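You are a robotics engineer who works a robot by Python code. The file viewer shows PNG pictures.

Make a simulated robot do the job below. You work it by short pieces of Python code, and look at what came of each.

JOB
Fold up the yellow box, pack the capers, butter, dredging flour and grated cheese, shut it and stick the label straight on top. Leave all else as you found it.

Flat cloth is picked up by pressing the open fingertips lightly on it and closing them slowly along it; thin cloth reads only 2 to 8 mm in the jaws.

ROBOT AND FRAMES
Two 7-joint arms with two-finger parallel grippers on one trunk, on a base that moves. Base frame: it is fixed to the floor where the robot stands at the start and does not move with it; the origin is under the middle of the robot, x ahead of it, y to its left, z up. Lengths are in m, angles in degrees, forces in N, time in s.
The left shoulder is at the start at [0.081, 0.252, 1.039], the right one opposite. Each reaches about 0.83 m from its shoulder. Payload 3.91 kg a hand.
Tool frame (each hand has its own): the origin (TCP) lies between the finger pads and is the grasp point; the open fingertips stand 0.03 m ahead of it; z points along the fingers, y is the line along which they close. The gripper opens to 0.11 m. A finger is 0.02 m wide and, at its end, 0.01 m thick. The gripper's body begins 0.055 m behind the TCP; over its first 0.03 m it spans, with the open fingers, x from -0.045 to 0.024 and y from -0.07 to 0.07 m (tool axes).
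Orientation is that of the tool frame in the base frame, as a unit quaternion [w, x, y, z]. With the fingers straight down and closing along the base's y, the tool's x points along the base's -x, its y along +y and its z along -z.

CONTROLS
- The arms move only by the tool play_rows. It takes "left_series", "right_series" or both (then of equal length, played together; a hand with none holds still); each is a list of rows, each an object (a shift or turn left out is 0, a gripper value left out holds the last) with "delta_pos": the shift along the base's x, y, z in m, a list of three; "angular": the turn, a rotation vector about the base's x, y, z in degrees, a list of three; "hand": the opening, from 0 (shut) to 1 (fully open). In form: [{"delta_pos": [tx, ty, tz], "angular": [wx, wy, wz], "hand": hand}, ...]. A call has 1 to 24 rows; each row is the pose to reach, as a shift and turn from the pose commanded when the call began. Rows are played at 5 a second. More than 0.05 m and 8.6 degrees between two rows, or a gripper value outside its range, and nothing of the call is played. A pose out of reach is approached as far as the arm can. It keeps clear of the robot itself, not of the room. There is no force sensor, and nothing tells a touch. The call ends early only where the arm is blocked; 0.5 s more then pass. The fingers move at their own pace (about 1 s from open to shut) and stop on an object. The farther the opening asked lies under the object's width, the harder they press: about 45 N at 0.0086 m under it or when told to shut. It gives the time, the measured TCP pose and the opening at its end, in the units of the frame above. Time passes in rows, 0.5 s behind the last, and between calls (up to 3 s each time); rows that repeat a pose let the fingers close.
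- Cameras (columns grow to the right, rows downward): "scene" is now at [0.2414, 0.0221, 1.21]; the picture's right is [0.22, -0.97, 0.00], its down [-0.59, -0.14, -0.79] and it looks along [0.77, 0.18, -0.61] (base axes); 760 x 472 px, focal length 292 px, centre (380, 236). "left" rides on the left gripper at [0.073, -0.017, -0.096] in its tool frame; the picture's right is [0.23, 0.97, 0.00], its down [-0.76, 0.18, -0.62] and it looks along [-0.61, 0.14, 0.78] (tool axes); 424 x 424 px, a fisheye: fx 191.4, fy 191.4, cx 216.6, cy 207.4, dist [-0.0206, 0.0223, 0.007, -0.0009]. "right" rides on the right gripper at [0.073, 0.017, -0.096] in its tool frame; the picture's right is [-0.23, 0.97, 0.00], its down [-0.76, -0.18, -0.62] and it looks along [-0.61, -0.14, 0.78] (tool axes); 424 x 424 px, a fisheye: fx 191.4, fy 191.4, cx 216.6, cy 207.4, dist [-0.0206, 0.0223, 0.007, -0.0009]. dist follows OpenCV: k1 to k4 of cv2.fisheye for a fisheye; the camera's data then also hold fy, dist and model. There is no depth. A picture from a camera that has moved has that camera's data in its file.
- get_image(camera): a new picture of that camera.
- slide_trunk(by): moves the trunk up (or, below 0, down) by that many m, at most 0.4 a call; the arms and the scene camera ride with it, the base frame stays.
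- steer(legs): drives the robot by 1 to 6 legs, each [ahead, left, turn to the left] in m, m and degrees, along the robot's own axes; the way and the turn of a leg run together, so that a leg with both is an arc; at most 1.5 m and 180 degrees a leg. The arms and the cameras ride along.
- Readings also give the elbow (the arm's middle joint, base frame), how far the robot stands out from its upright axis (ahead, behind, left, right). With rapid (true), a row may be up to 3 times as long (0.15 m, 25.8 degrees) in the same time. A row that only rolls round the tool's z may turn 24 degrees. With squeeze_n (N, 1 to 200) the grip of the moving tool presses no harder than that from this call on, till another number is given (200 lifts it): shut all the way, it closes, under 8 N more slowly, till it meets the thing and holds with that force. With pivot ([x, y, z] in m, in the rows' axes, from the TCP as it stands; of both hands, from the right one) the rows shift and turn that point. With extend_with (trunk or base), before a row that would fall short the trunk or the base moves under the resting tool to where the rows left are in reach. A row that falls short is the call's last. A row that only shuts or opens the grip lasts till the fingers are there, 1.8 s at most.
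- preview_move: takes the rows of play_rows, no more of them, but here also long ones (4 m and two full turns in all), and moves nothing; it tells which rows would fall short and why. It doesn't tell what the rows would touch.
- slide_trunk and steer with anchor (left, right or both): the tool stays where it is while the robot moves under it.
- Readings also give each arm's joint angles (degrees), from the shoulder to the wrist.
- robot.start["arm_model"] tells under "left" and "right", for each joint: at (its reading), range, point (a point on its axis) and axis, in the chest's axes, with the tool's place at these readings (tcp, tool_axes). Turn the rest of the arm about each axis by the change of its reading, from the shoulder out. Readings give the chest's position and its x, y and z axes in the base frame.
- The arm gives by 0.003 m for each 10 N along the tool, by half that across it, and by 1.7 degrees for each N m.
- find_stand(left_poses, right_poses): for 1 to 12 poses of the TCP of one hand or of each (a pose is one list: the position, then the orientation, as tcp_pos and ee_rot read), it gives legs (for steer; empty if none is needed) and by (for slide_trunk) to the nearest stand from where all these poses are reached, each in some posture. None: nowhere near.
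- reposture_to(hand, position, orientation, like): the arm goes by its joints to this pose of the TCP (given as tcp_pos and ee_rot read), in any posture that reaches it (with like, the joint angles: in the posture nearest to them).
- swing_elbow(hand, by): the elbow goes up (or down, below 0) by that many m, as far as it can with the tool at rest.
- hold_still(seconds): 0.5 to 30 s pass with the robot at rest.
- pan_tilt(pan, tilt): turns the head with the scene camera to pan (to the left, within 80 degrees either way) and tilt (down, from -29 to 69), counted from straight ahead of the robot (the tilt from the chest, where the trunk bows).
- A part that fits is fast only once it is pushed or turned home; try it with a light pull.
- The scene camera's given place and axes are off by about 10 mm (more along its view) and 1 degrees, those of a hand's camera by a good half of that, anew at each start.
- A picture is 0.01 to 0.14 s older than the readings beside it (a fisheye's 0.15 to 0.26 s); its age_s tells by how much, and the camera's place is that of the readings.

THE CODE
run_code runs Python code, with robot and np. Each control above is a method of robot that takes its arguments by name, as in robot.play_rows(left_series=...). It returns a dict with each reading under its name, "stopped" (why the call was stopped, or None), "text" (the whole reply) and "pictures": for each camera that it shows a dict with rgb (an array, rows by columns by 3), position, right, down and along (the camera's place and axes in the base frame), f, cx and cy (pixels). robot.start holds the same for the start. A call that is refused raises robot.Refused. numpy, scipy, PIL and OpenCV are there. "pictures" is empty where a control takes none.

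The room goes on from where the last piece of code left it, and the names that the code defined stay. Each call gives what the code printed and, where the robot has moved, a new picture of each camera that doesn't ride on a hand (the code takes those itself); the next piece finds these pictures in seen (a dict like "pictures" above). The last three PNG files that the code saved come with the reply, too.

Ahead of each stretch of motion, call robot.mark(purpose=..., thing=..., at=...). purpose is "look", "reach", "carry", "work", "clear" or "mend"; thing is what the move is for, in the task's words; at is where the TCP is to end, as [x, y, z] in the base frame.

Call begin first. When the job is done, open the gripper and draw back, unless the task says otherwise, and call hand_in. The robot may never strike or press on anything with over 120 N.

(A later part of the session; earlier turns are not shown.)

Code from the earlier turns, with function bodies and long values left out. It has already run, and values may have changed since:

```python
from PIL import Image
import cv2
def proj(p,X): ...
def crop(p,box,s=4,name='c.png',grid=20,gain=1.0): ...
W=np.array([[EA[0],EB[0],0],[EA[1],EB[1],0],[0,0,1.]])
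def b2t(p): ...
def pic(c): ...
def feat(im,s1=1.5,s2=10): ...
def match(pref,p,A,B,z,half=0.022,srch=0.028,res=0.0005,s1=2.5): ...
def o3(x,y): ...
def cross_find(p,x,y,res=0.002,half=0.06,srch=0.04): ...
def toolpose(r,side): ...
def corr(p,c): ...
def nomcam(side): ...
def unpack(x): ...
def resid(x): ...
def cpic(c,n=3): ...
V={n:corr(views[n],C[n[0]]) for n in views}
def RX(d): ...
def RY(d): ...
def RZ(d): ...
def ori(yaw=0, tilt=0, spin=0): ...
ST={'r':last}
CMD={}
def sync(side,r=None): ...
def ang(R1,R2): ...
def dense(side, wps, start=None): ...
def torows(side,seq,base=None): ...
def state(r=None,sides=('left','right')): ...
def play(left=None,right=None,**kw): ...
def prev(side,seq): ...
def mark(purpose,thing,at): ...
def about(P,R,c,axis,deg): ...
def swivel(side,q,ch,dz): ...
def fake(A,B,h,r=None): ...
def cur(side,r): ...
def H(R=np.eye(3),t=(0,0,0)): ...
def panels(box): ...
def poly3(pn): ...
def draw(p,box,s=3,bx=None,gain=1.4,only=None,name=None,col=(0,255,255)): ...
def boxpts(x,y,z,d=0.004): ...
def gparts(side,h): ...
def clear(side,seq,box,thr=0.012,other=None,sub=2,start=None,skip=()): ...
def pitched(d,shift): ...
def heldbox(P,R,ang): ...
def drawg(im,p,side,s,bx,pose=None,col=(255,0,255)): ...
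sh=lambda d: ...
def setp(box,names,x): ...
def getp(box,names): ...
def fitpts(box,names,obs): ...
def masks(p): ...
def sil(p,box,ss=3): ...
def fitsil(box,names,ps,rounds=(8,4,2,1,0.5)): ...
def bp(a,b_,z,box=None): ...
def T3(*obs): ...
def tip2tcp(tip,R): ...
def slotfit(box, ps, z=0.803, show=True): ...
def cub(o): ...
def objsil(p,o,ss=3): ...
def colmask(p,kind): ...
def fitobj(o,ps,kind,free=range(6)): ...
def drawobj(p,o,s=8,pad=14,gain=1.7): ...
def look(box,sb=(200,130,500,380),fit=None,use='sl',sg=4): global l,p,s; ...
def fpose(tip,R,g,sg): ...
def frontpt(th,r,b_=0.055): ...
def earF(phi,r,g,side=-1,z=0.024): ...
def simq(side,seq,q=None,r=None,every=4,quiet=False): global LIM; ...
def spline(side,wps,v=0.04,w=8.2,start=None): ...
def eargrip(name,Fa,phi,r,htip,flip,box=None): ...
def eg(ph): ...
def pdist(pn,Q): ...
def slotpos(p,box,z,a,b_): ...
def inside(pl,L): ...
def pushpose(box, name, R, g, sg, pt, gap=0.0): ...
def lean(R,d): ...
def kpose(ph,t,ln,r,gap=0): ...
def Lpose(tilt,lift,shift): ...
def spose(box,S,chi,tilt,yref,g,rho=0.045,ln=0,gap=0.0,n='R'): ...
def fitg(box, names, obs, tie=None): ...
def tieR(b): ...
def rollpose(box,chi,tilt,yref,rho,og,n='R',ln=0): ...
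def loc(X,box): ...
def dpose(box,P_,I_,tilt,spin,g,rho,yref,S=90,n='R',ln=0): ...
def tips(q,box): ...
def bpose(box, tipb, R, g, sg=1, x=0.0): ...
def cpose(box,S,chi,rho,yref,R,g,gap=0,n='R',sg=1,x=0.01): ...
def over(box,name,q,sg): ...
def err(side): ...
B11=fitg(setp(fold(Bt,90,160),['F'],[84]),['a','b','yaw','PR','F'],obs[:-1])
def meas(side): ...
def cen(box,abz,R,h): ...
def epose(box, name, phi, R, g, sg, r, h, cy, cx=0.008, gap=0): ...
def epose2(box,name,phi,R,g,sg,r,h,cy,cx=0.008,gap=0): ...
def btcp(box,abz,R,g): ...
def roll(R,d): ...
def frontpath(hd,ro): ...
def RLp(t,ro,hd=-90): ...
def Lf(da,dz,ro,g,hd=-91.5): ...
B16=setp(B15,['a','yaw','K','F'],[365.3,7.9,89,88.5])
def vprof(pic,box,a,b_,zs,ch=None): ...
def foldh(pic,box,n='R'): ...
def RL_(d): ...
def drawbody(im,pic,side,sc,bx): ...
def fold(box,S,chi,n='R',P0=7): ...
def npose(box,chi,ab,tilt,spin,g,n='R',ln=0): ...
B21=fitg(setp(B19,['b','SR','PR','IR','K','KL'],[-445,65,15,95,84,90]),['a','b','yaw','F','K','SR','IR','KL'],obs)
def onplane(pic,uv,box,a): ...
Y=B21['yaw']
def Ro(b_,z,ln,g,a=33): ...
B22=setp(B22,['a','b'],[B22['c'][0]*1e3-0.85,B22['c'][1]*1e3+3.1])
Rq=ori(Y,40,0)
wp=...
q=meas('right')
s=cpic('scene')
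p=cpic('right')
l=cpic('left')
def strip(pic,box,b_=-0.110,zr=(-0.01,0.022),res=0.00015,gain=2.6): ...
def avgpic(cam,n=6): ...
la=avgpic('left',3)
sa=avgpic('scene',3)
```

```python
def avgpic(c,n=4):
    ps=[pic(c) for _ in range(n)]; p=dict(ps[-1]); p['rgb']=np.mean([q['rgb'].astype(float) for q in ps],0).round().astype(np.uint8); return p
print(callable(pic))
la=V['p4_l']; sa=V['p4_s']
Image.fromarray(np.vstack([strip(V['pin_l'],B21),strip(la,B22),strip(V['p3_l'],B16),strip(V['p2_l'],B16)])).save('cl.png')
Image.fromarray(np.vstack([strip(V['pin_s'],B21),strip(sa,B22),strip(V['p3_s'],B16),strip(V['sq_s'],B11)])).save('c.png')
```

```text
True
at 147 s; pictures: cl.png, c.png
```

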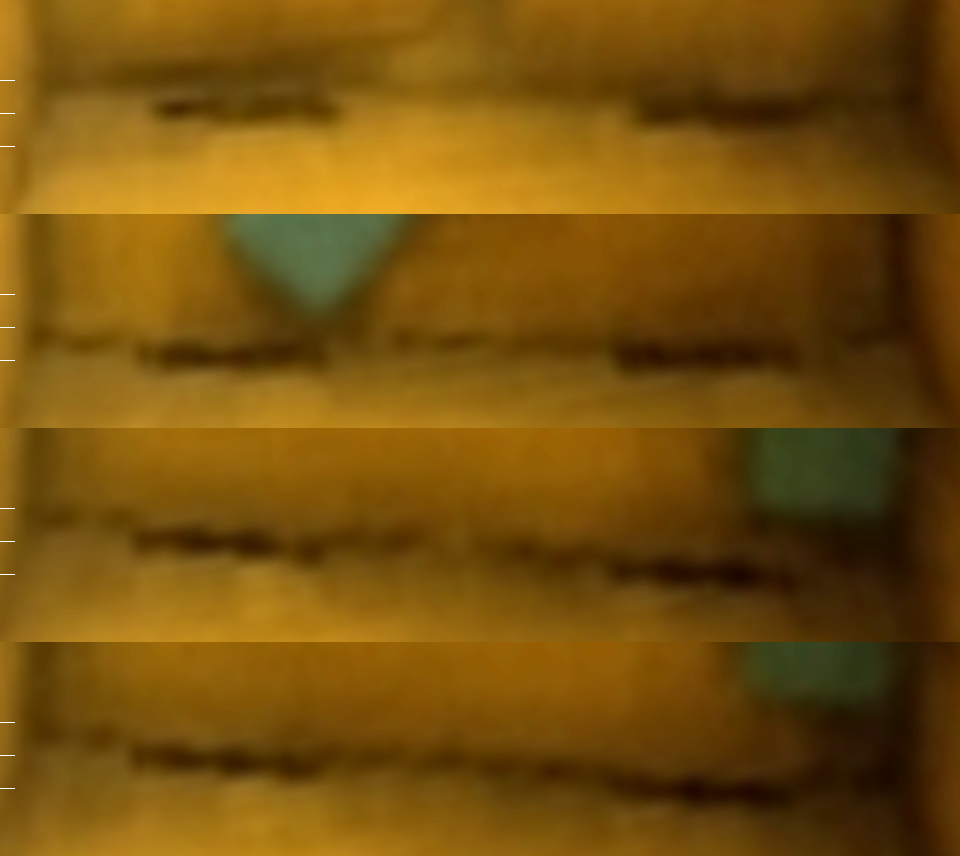

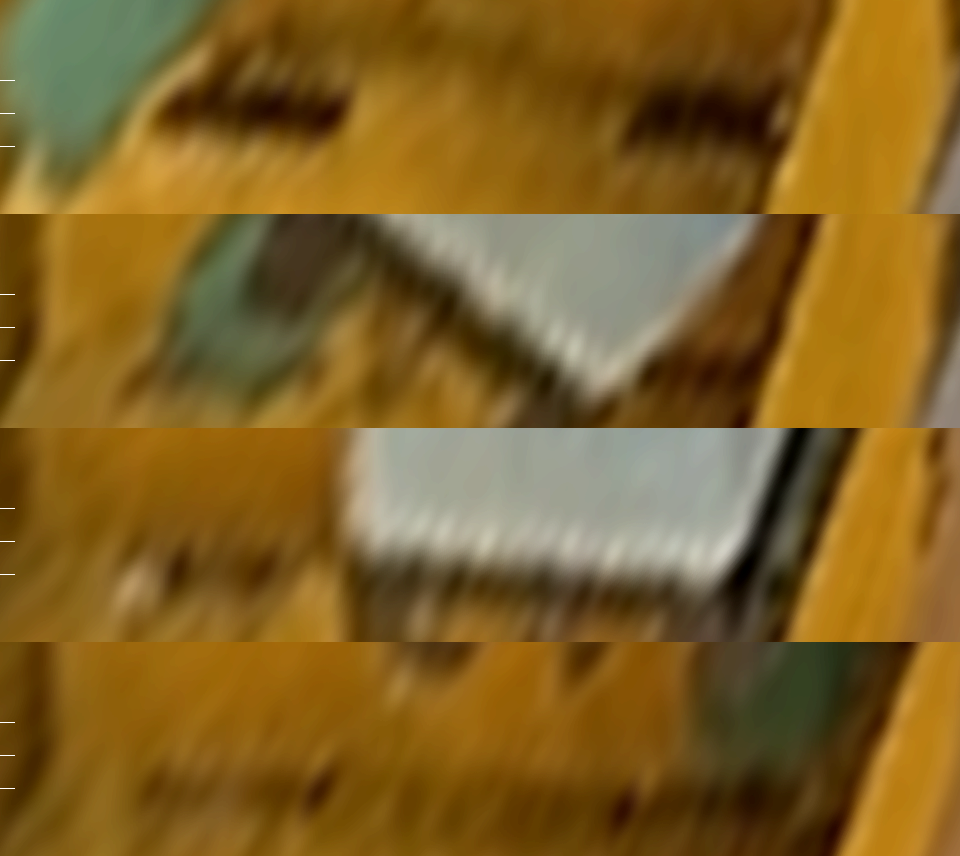

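```python
import inspect
print(B22)
state()
```

```text
{'c': array([ 0.3718, -0.4416,  0.8015]), 'yaw': np.float64(15.313827471283059), 'pitch': 0, 'roll': 0, 'ang': {'K': 88, 'T': 3, 'F': np.float64(91.82045338696975), 'FR': 75, 'KR': 80, 'SR': 90, 'PR': 20, 'IR': 82, 'KL': np.float64(88.26450102973766), 'FL': 68, 'L': np.float64(-0.0761930204887093)}}
left tcp [ 0.3388 -0.3258  0.8714] err mm [ 0.6 -1.   5.4] deg [-0.5  0.1  0.4] gap 0.0515 q [30.1, 27.4, -44.3, 109.4, 68.4, -28.4, 137.9] elbow [0.167 0.126 0.909]
right tcp [ 0.4156 -0.5477  0.8438] err mm [ 0.9 -1.4 10.3] deg [ 0.1 -0.9 -0. ] gap 0.0096 q [38.9, 29.1, -27.9, 102.0, 35.3, -63.9, 0.3] elbow [ 0.001 -0.644  0.932]
t 146.0 stopped None out [0.573, 0.28, 0.463, 0.479] chest [-0.035 -0.218  1.21 ]
at 147 s; pictures: none, as the robot has not moved
```

```python
s=cpic('scene'); l=cpic('left'); p=cpic('right')
crop(s,(200,110,560,400),s=3,name='c.png',gain=1.3)
crop(l,(0,0,424,424),s=2,name='cl.png',gain=1.7)
crop(p,(0,0,424,424),s=2,name='cr.png',gain=1.7)
```

```text
at 147 s; pictures: c.png, cl.png, cr.png
```

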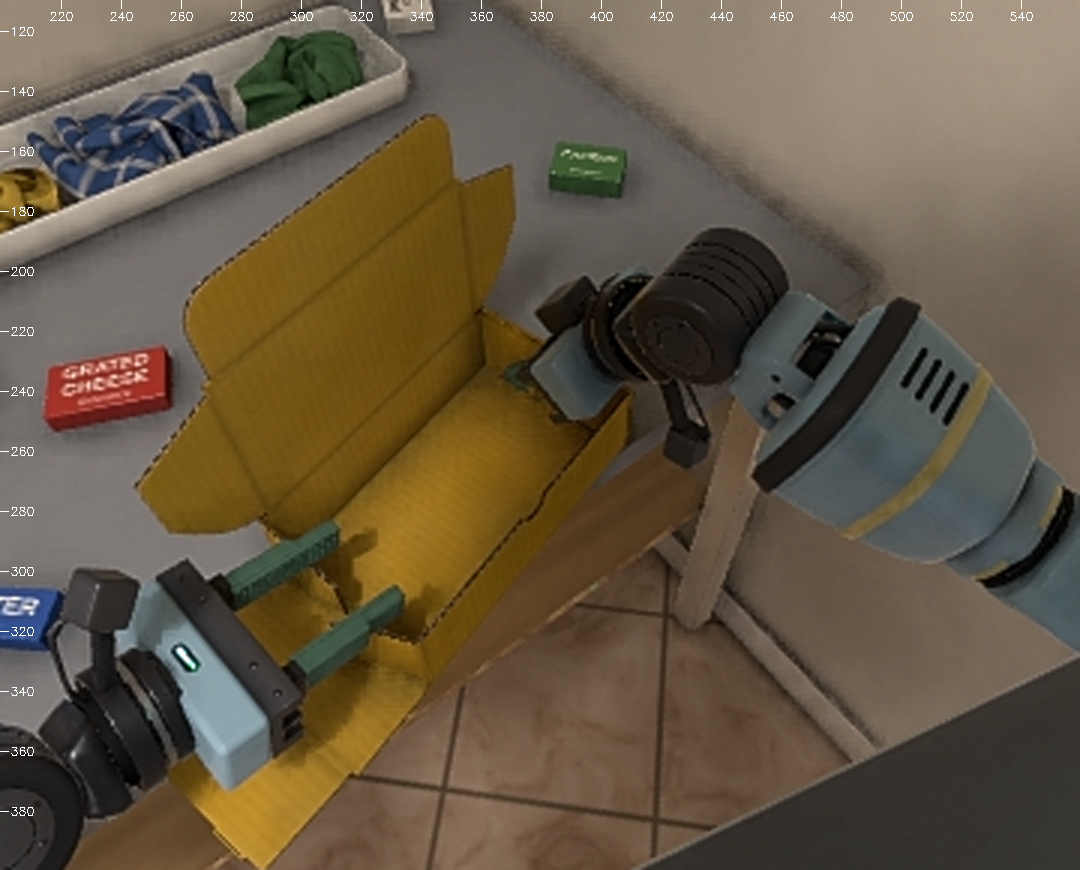

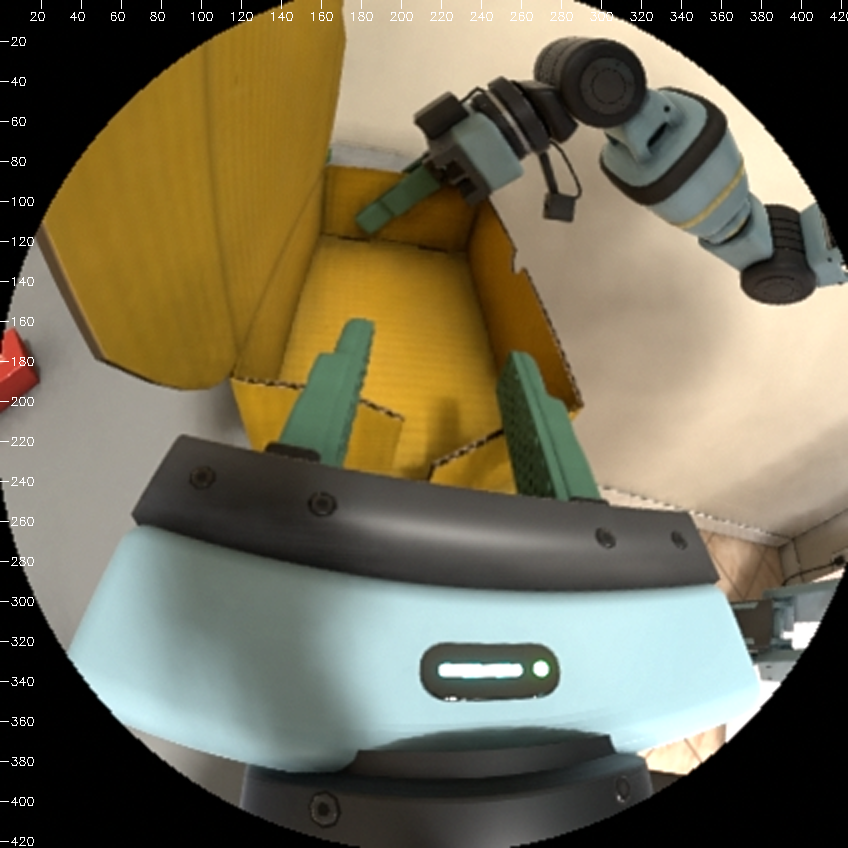

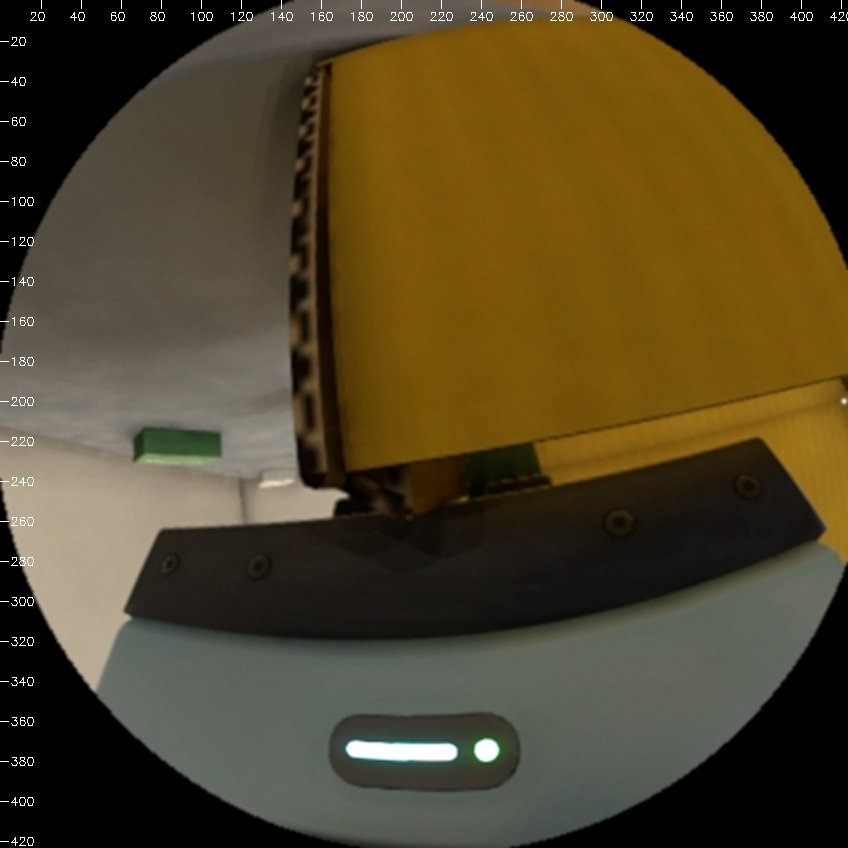

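```python
print(ST['r']['text'])
l=cpic('left',8); s=cpic('scene',8); p=cpic('right',6)
crop(l,(150,75,250,140),s=10,name='cl.png',gain=2.2,grid=10)
crop(s,(350,200,420,265),s=14,name='c.png',gain=2.0,grid=10)
crop(p,(140,205,290,280),s=7,name='cr.png',gain=3.0,grid=10)
print(list(V.keys()))
```

```text
t: 146.0
left_tcp_pos: [0.4684, 0.0387, 0.8714]
left_ee_rot: [0.178, 0.757, -0.228, 0.586]
left_finger_gap: 0.0515
left_joint angles: [30.1, 27.4, -44.3, 109.4, 68.4, -28.4, 137.9]
left_elbow: [0.0155, 0.2086, 0.9089]
right_tcp_pos: [0.6857, -0.0505, 0.8438]
right_ee_rot: [0.297, -0.496, 0.795, 0.184]
right_finger_gap: 0.0096
right_joint angles: [38.9, 29.1, -27.9, 102.0, 35.3, -63.9, 0.3]
right_elbow: [0.484, -0.4255, 0.9322]
right joints allow a turn about the tool's z of: [140.0, -280.0]
trunk travel left (down, up): [-0.46, 0.055]
robot x, y, heading: [0.124, -0.1823, 33.2]
stands out: [0.573, 0.28, 0.463, 0.479]
chest position: [0.1407, -0.1701, 1.2099]
chest axes: [[0.7932, 0.5151, -0.3248], [-0.5448, 0.8386, -0.0004], [0.2721, 0.1773, 0.9458]]
head pan, tilt: [-21.9, 51.9]
['s0', 's1', 's2', 'l0', 'r0', 'l2', 'r2', 's3', 'l3', 'r3', 'r4', 'rc', 'blk_s', 'blk_r', 'blk_l', 'sq_r', 'sq_s', 'p2_l', 'p3_l', 'p3_r', 'p3_s', 'cap_r', 'cap_s', 'pin_r', 'pin_s', 'pin_l', 'p4_r', 'p4_l', 'p4_s']
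at 147 s; pictures: cl.png, c.png, cr.png
```

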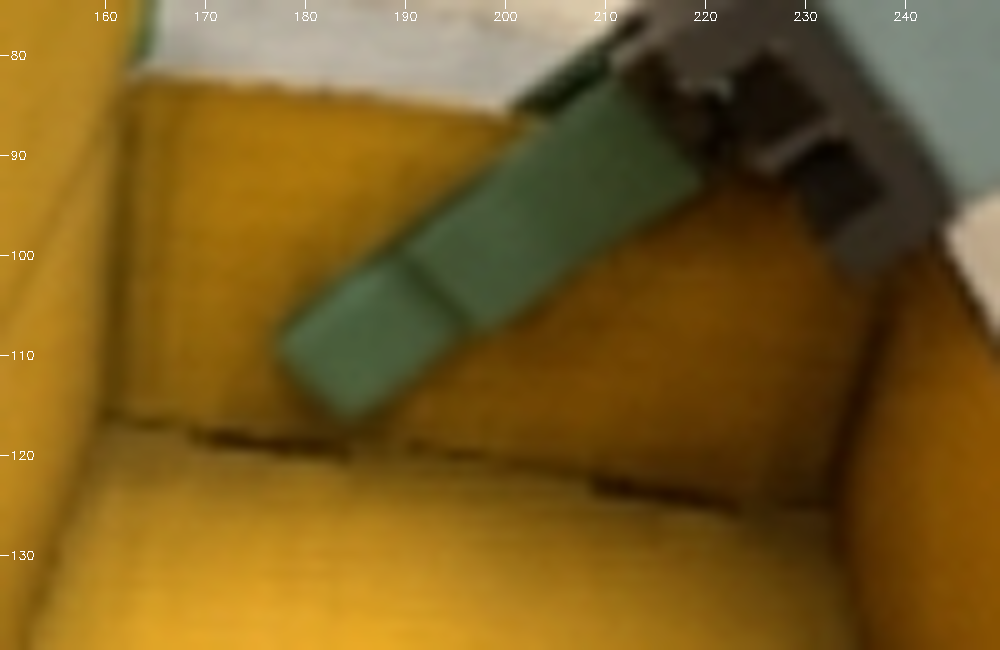

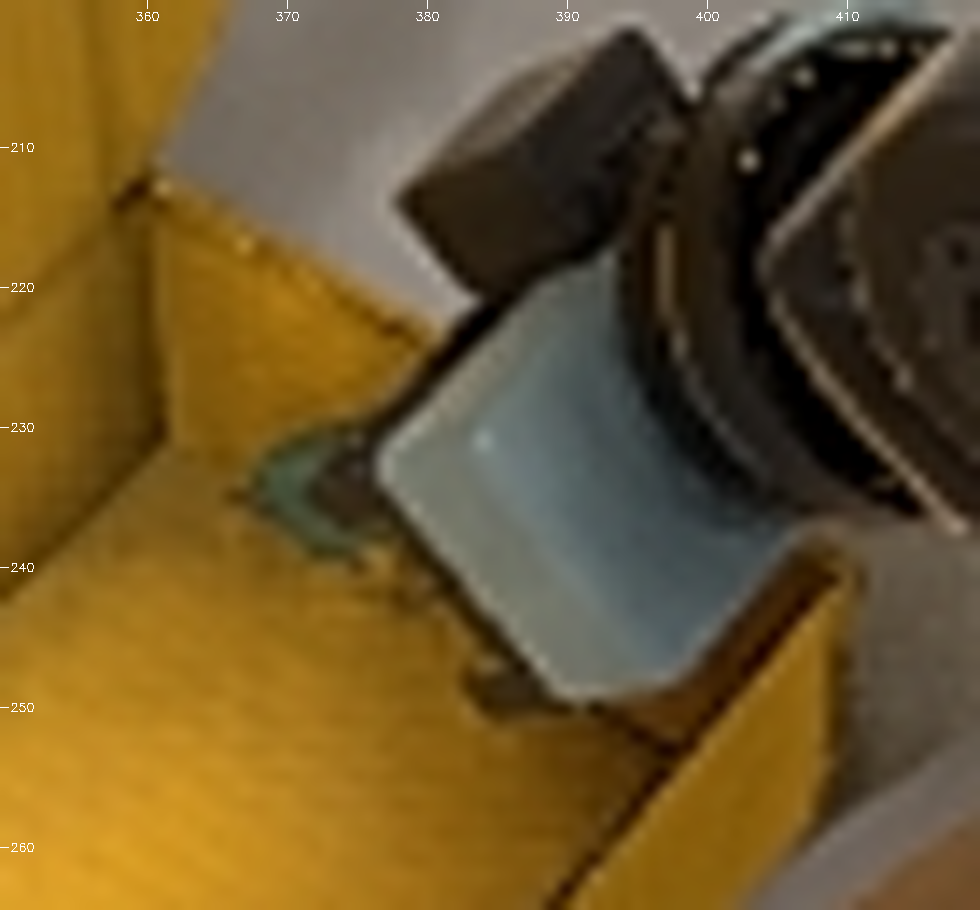

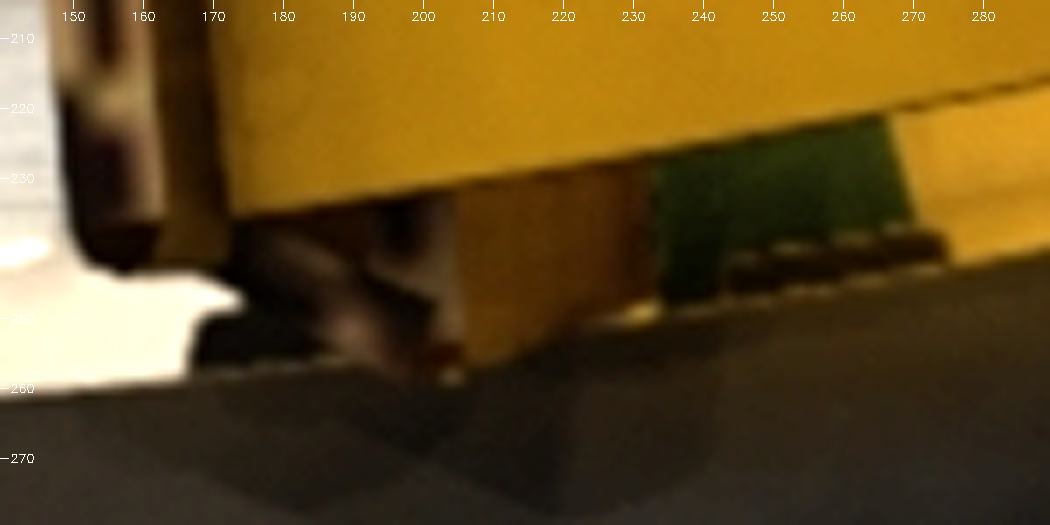

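```python
def planea(pic,box,a,br=(-0.128,-0.092),zr=(0.052,0.078),res=0.00005,gain=3.0):
    bb=np.arange(br[0],br[1],res); zz=np.arange(zr[1],zr[0],-res); B_,Z_=np.meshgrid(bb,zz)
    Q=np.stack([np.full(B_.size,a),B_.ravel(),Z_.ravel()],1)@RZ(box['yaw']).T+box['c']; uv=proj(pic,Q@W.T).astype(np.float32)
    im=cv2.remap(pic['rgb'],uv[:,0].reshape(B_.shape),uv[:,1].reshape(B_.shape),cv2.INTER_CUBIC); im=np.clip((im/255.)**0.7*255*gain/1.7,0,255).astype(np.uint8)
    for b in np.arange(np.ceil(br[0]*500)/500,br[1],0.002):
        x=int((b-br[0])/res); cv2.line(im,(x,0),(x,10),(0,255,255),1); cv2.putText(im,'%d'%round(-b*1e3),(x-12,22),0,0.35,(0,255,255),1)
    for z in np.arange(np.ceil(zr[0]*500)/500,zr[1],0.002):
        y=int((zr[1]-z)/res); cv2.line(im,(0,y),(10,y),(0,255,255),1); cv2.putText(im,'%d'%round(z*1e3),(12,y+4),0,0.35,(0,255,255),1)
    return im
print('Rcam',np.round(loc(b2t(p['position']),B22)*1e3,1),'Lcam',np.round(loc(b2t(l['position']),B22)*1e3,1),'S',np.round(loc(b2t(s['position']),B22)*1e3,1))
Image.fromarray(np.hstack([planea(p,B22,-0.068),planea(p,B22,-0.0635)])).save('c.png')
Image.fromarray(np.hstack([crop(V[k],(130,150,300,300),s=3,name=None,gain=2.5) for k in ('p3_r','pin_r','p4_r')])).save('cr.png')
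```

```text
Rcam [ -93.3 -102.6   68.2] Lcam [ 26.5 197.4 163.5] S [-236.3  220.2  560.5]
at 147 s; pictures: c.png, cr.png
```

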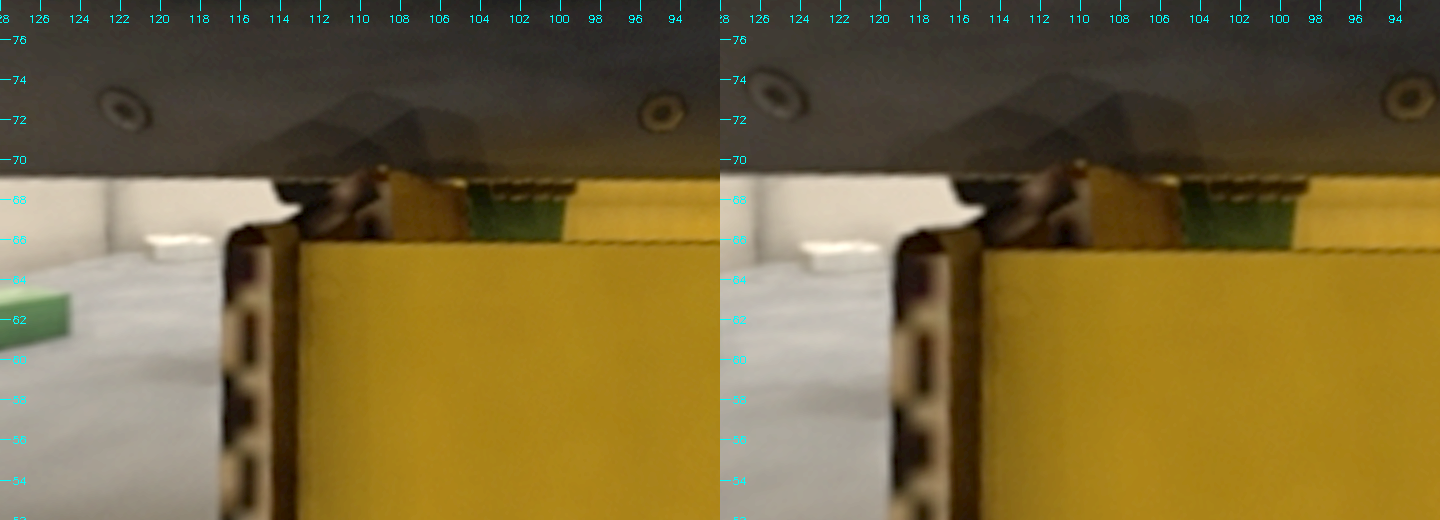

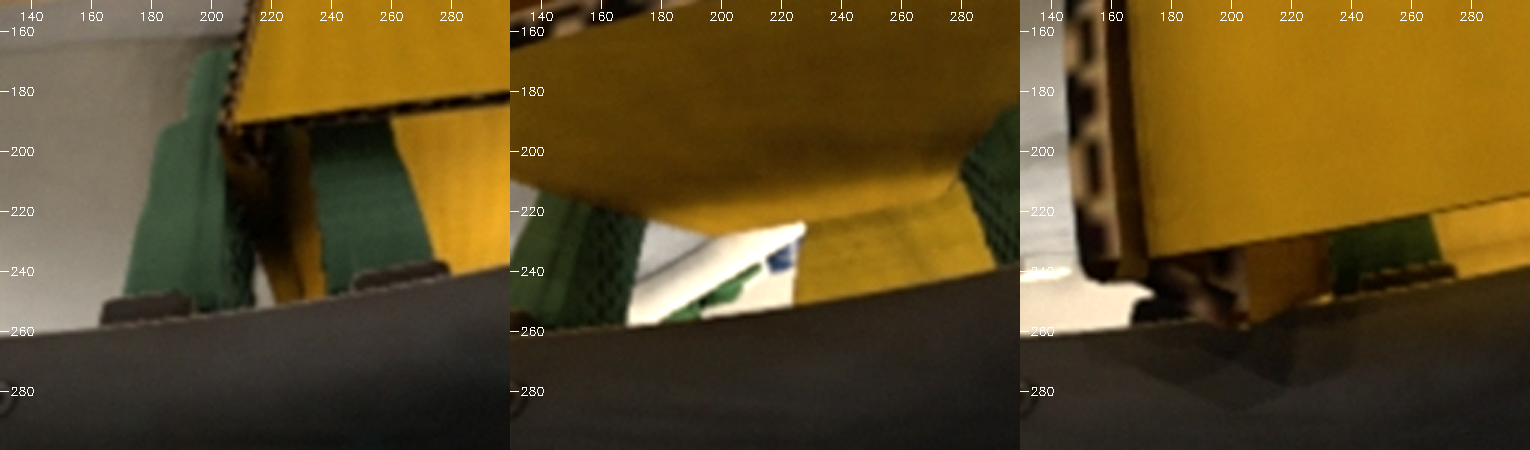

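```python
V['q0_r']=p; V['q0_l']=l; V['q0_s']=s
mark('work','yellow box: right tabs into their slots',CMD['right'][0])
q=(CMD['right'][0],CMD['right'][1],0.0)
r=play(right=[q,q,q],squeeze_n=32)
print([k for k in r.keys()]); print(r['text'][:200])
def lk(tag):
    global s,l,p
    l=cpic('left',6); p=cpic('right',4); V[tag+'_r']=p; V[tag+'_l']=l
    return np.vstack([cv2.resize(planea(p,B22,-0.0635),(720,520)),crop(l,(155,100,245,135),s=8,name=None,gain=2.2,grid=10)])
im1=lk('q1')
im0=np.vstack([planea(V['q0_r'],B22,-0.0635),crop(V['q0_l'],(155,100,245,135),s=8,name=None,gain=2.2,grid=10)])
Image.fromarray(np.hstack([im0,im1])).save('c.png')
```

```text
right tcp [ 0.4158 -0.549   0.8429] err mm [ 1.1 -2.7  9.4] deg [-0.1 -0.4 -0.2] gap 0.0083 q [39.2, 29.0, -28.1, 101.8, 35.2, -64.5, 0.4] elbow [ 0.    -0.645  0.93 ]
t 147.3 stopped None out [0.572, 0.28, 0.463, 0.478] chest [-0.034 -0.218  1.21 ]
['stopped', 'text', 't', 'left_tcp_pos', 'left_ee_rot', 'left_finger_gap', 'left_joint angles', 'left_elbow', 'right_tcp_pos', 'right_ee_rot', 'right_finger_gap', 'right_joint angles', 'right_elbow', "right joints allow a turn about the tool's z of", 'trunk travel left (down, up)', 'robot x, y, heading', 'stands out', 'chest position', 'chest axes', 'head pan, tilt', 'pictures']
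t: 147.3
left_tcp_pos: [0.4677, 0.0392, 0.8719]
left_ee_rot: [0.178, 0.757, -0.228, 0.586]
left_finger_gap: 0.0515
left_joint angles: [30.1, 27.4, -44.2, 109.5, 68.3, -28.5, 138.0]
left_elbow: [0.0155
at 147 s; pictures: scene, c.png
```

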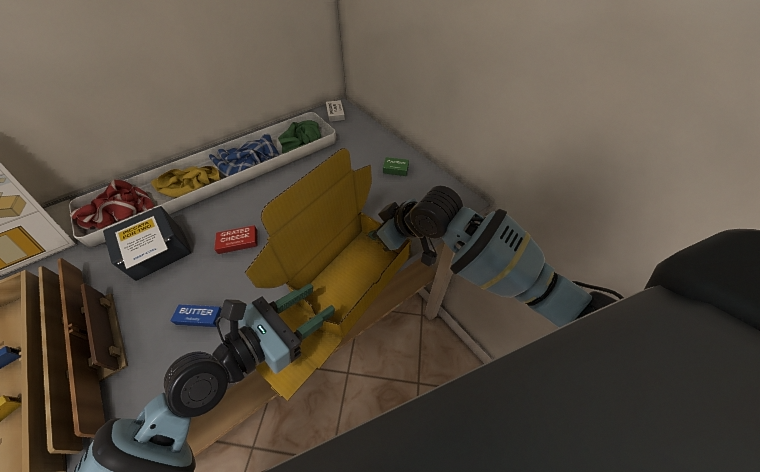

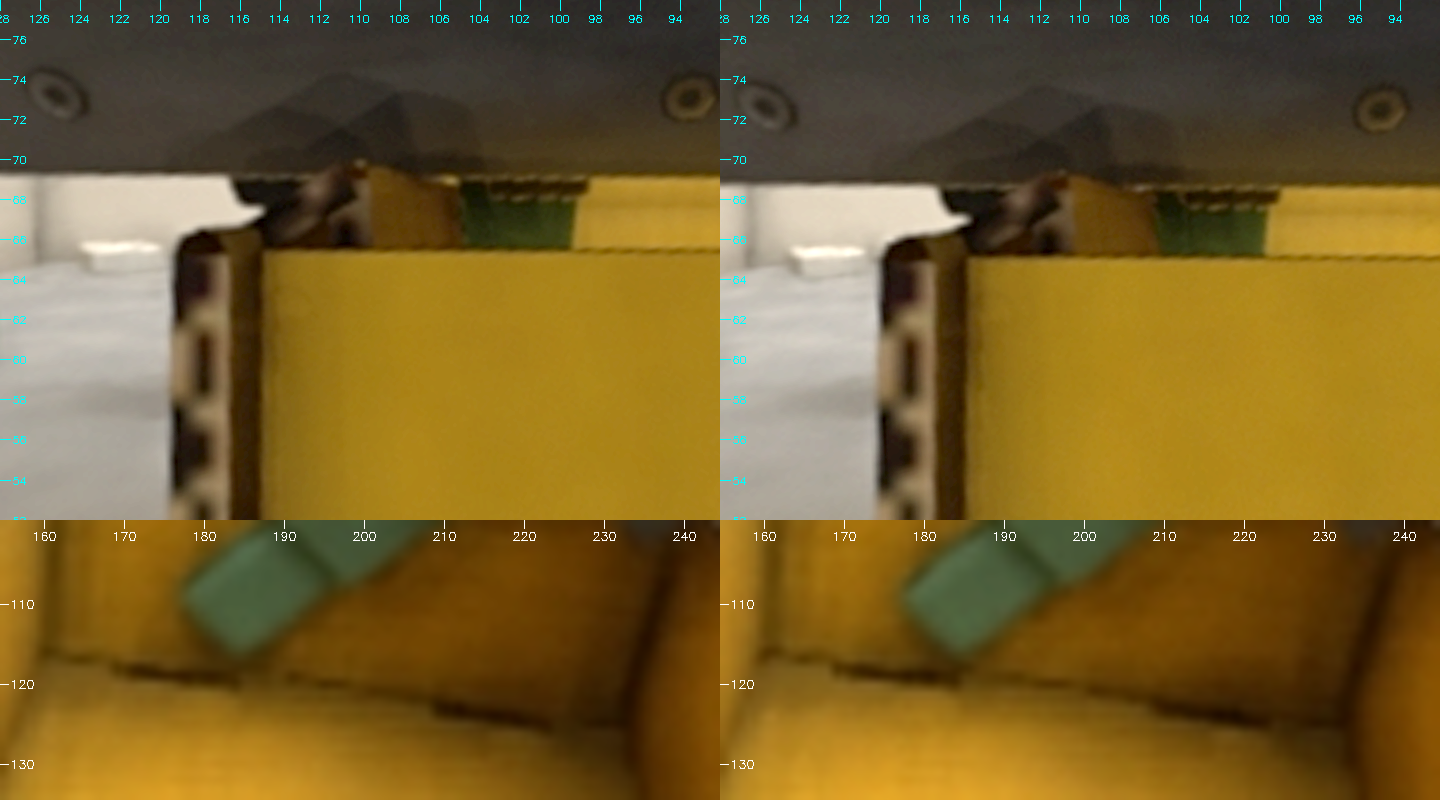

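```python
mark('work','yellow box: press the right fold down',cen(B22,(33,-112.8,3),Rq,0)[0])
r=play(right=[cen(B22,(33,-112.8,z),Rq,0) for z in (9,7,5,3,3)],squeeze_n=9)
print(tips(meas('right'),B22) if len(meas('right'))==3 else meas('right'))
im2=lk('q2')
Image.fromarray(np.hstack([im1,im2])).save('c.png')
```

```text
right tcp [ 0.4158 -0.549   0.8429] err mm [ 1.  -2.2 15.4] deg [-0.1 -0.4 -0. ] gap 0.0083 q [39.2, 29.0, -28.1, 101.6, 35.3, -64.4, 0.3] elbow [ 0.002 -0.644  0.931]
t 148.4 stopped None out [0.572, 0.28, 0.463, 0.478] chest [-0.034 -0.218  1.209]
[array([  34., -111.,   19.]), array([  34., -119.,   19.])]
at 148 s; pictures: scene, c.png
```

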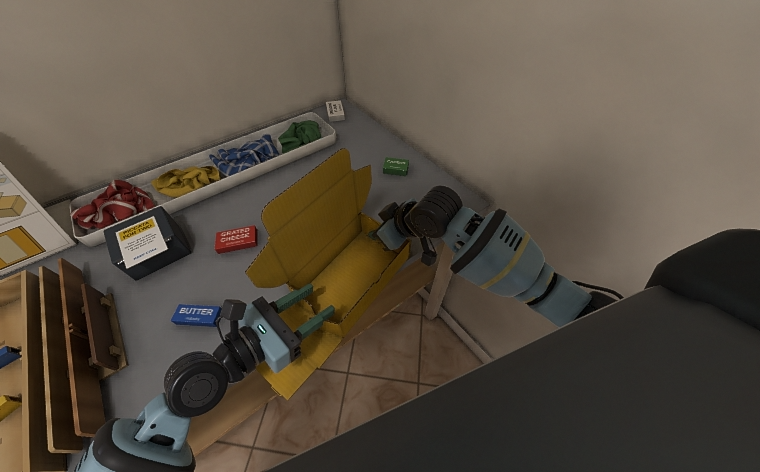

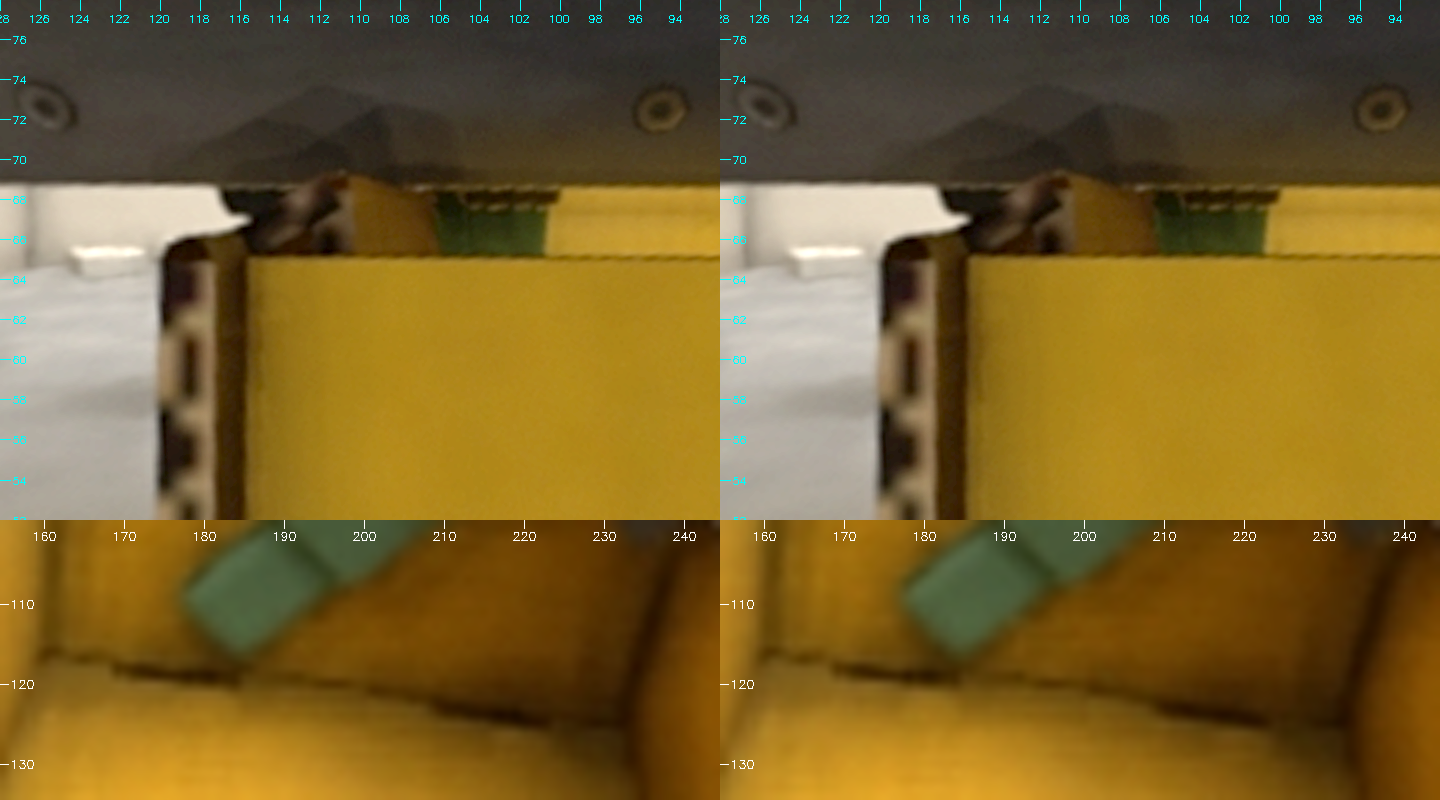

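```python
mark('work','yellow box: press the right fold down',cen(B22,(33,-113.5,5),Rq,0)[0])
r=play(right=[cen(B22,(33,-113.5,5),Rq,0.0135/0.11)]*2,squeeze_n=200)
print(tips(meas('right'),B22))
im3=lk('q3')
Image.fromarray(np.hstack([im2,im3])).save('c.png')
crop(p,(100,120,330,300),s=4,name='cr.png',gain=2.5)
```

```text
right tcp [ 0.4145 -0.547   0.8408] err mm [-0.5  0.5 11.3] deg [-0.2  0.9 -0.1] gap 0.0136 q [39.7, 28.9, -28.4, 101.1, 35.6, -65.4, 0.3] elbow [ 0.001 -0.644  0.936]
t 149.0 stopped None out [0.573, 0.28, 0.463, 0.478] chest [-0.034 -0.218  1.208]
[array([  32., -106.,   16.]), array([  32., -120.,   16.])]
at 149 s; pictures: scene, c.png, cr.png
```

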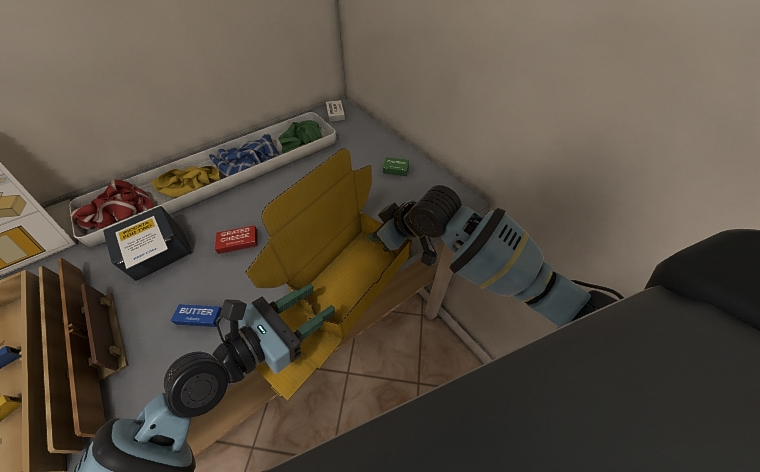

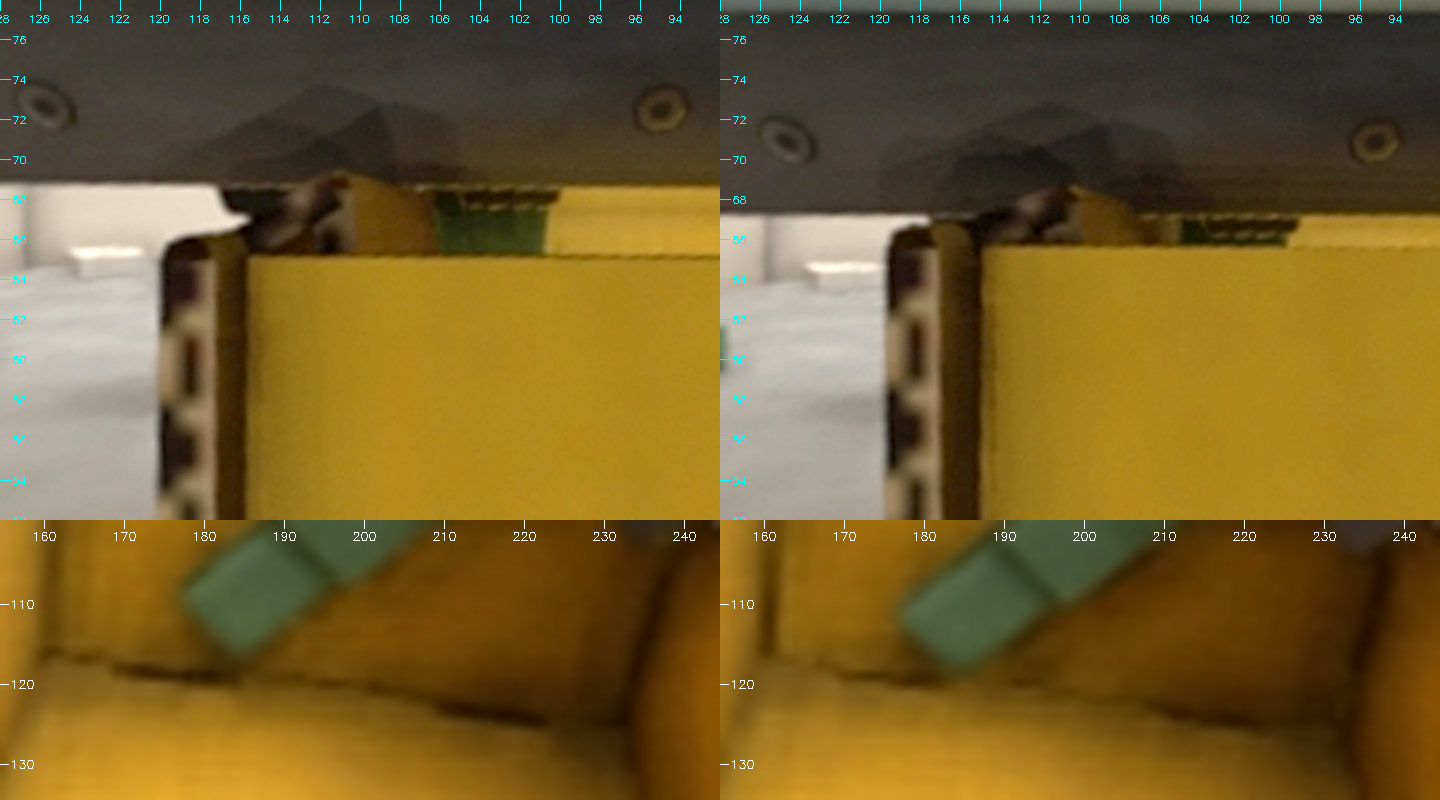

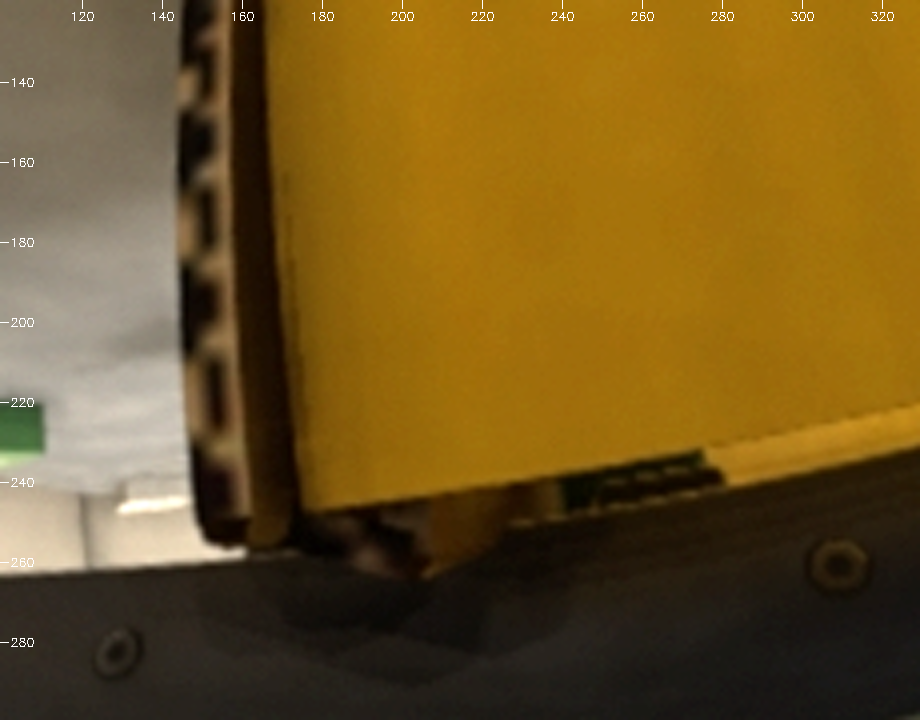

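```python
r=play(right=[cen(B22,(33,-113.5,3),Rq,0)]*2,squeeze_n=8)
print(tips(meas('right'),B22))
im4=lk('q4')
Image.fromarray(np.hstack([im3,im4])).save('c.png')
crop(p,(100,120,330,300),s=4,name='cr.png',gain=2.5)
```

```text
right tcp [ 0.4145 -0.5467  0.8406] err mm [-0.5  0.8 13.1] deg [-0.3  1.1  0.1] gap 0.01 q [39.7, 28.9, -28.5, 100.9, 35.8, -65.5, 0.2] elbow [ 0.003 -0.647  0.931]
t 149.8 stopped None out [0.572, 0.28, 0.463, 0.478] chest [-0.034 -0.218  1.209]
[array([  32., -108.,   16.]), array([  32., -118.,   16.])]
at 150 s; pictures: scene, c.png, cr.png
```

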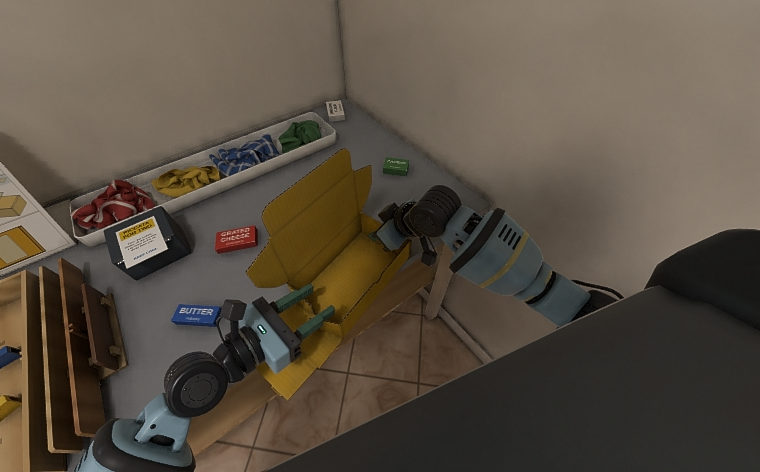

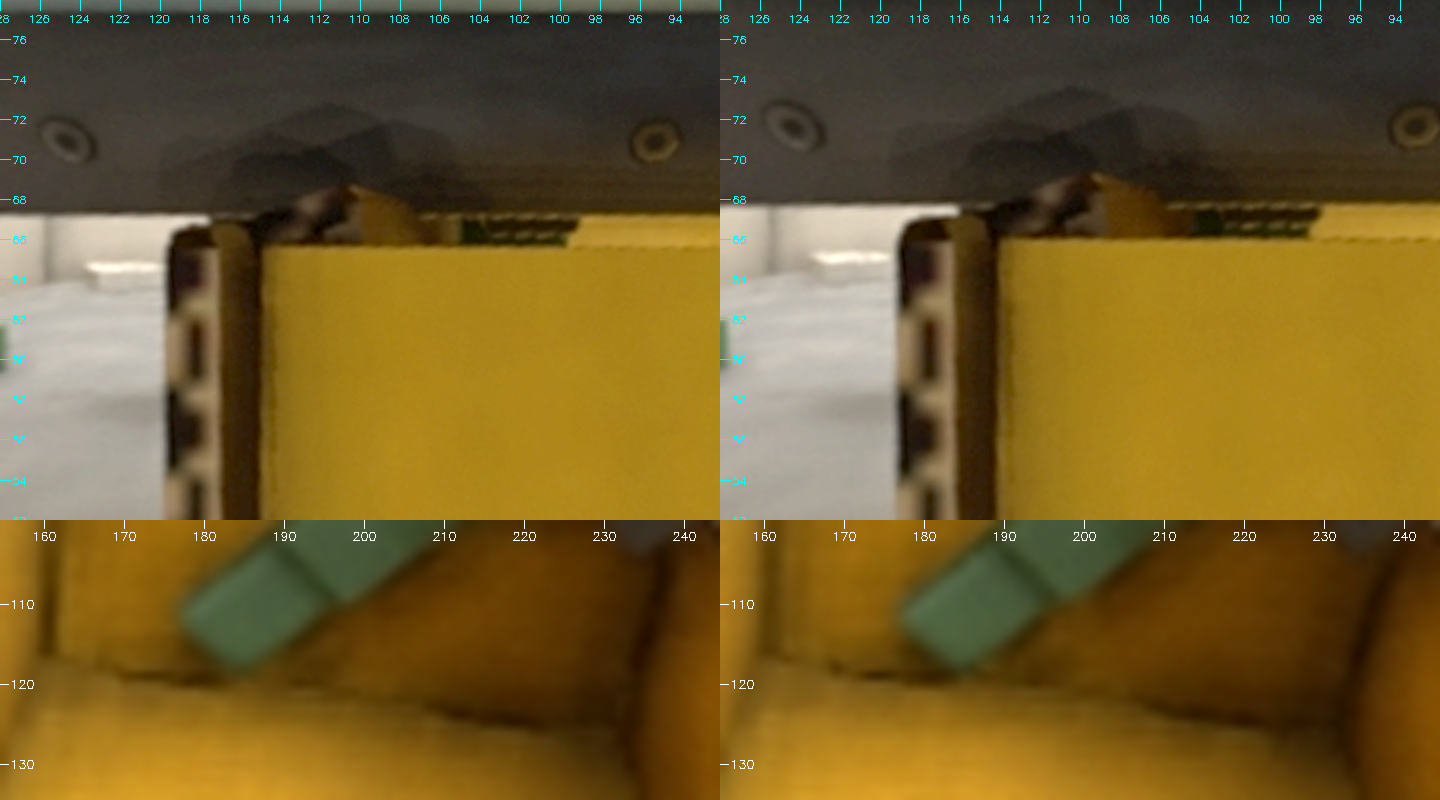

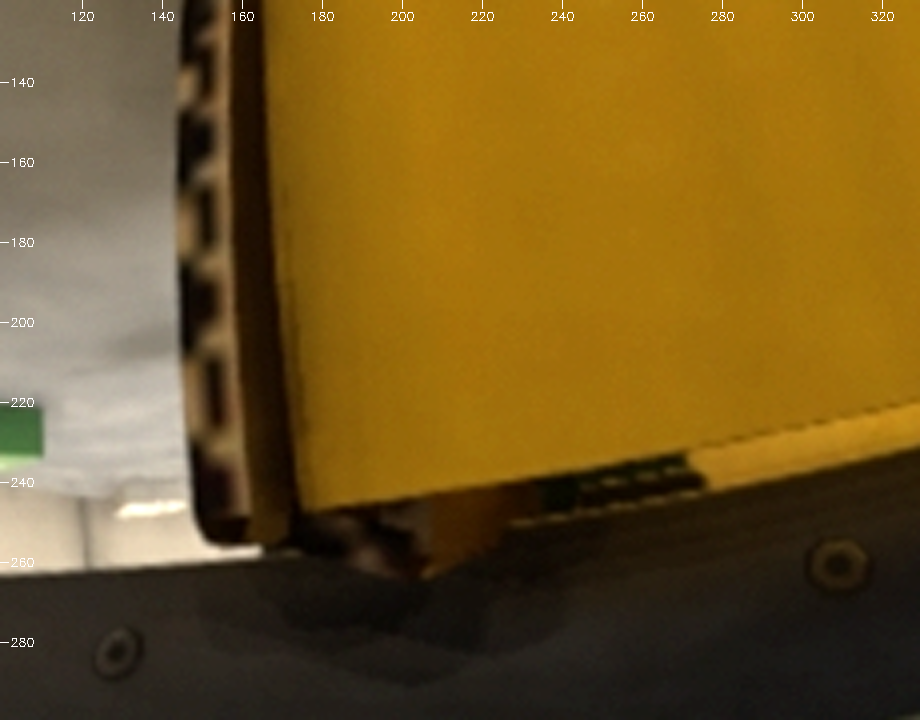

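```python
mark('work','yellow box: check that the right tabs hold',cen(B22,(33,-112.5,26),Rq,0)[0])
g=0.02/0.11
r=play(right=[cen(B22,(33,-113.3,5),Rq,g),cen(B22,(33,-113,9),Rq,g),cen(B22,(33,-112.5,18),Rq,g),cen(B22,(33,-112.5,27),Rq,g)],squeeze_n=200)
print(tips(meas('right'),B22))
im5=lk('q5')
Image.fromarray(np.hstack([im4,im5])).save('c.png')
crop(p,(100,120,330,300),s=4,name='cr.png',gain=2.5)
crop(l,(150,60,260,140),s=8,name='cl.png',gain=2.2,grid=10)
```

```text
right tcp [ 0.4145 -0.5475  0.85  ] err mm [-0.2 -0.9 -1.5] deg [ 0.  -0.3  0.1] gap 0.0199 q [39.6, 29.4, -27.8, 102.9, 35.9, -65.9, 0.8] elbow [ 0.001 -0.648  0.932]
t 151.6 stopped None out [0.575, 0.28, 0.463, 0.48] chest [-0.032 -0.219  1.21 ]
[array([  33., -103.,   26.]), array([  33., -123.,   26.])]
at 152 s; pictures: scene, c.png, cr.png, cl.png
```

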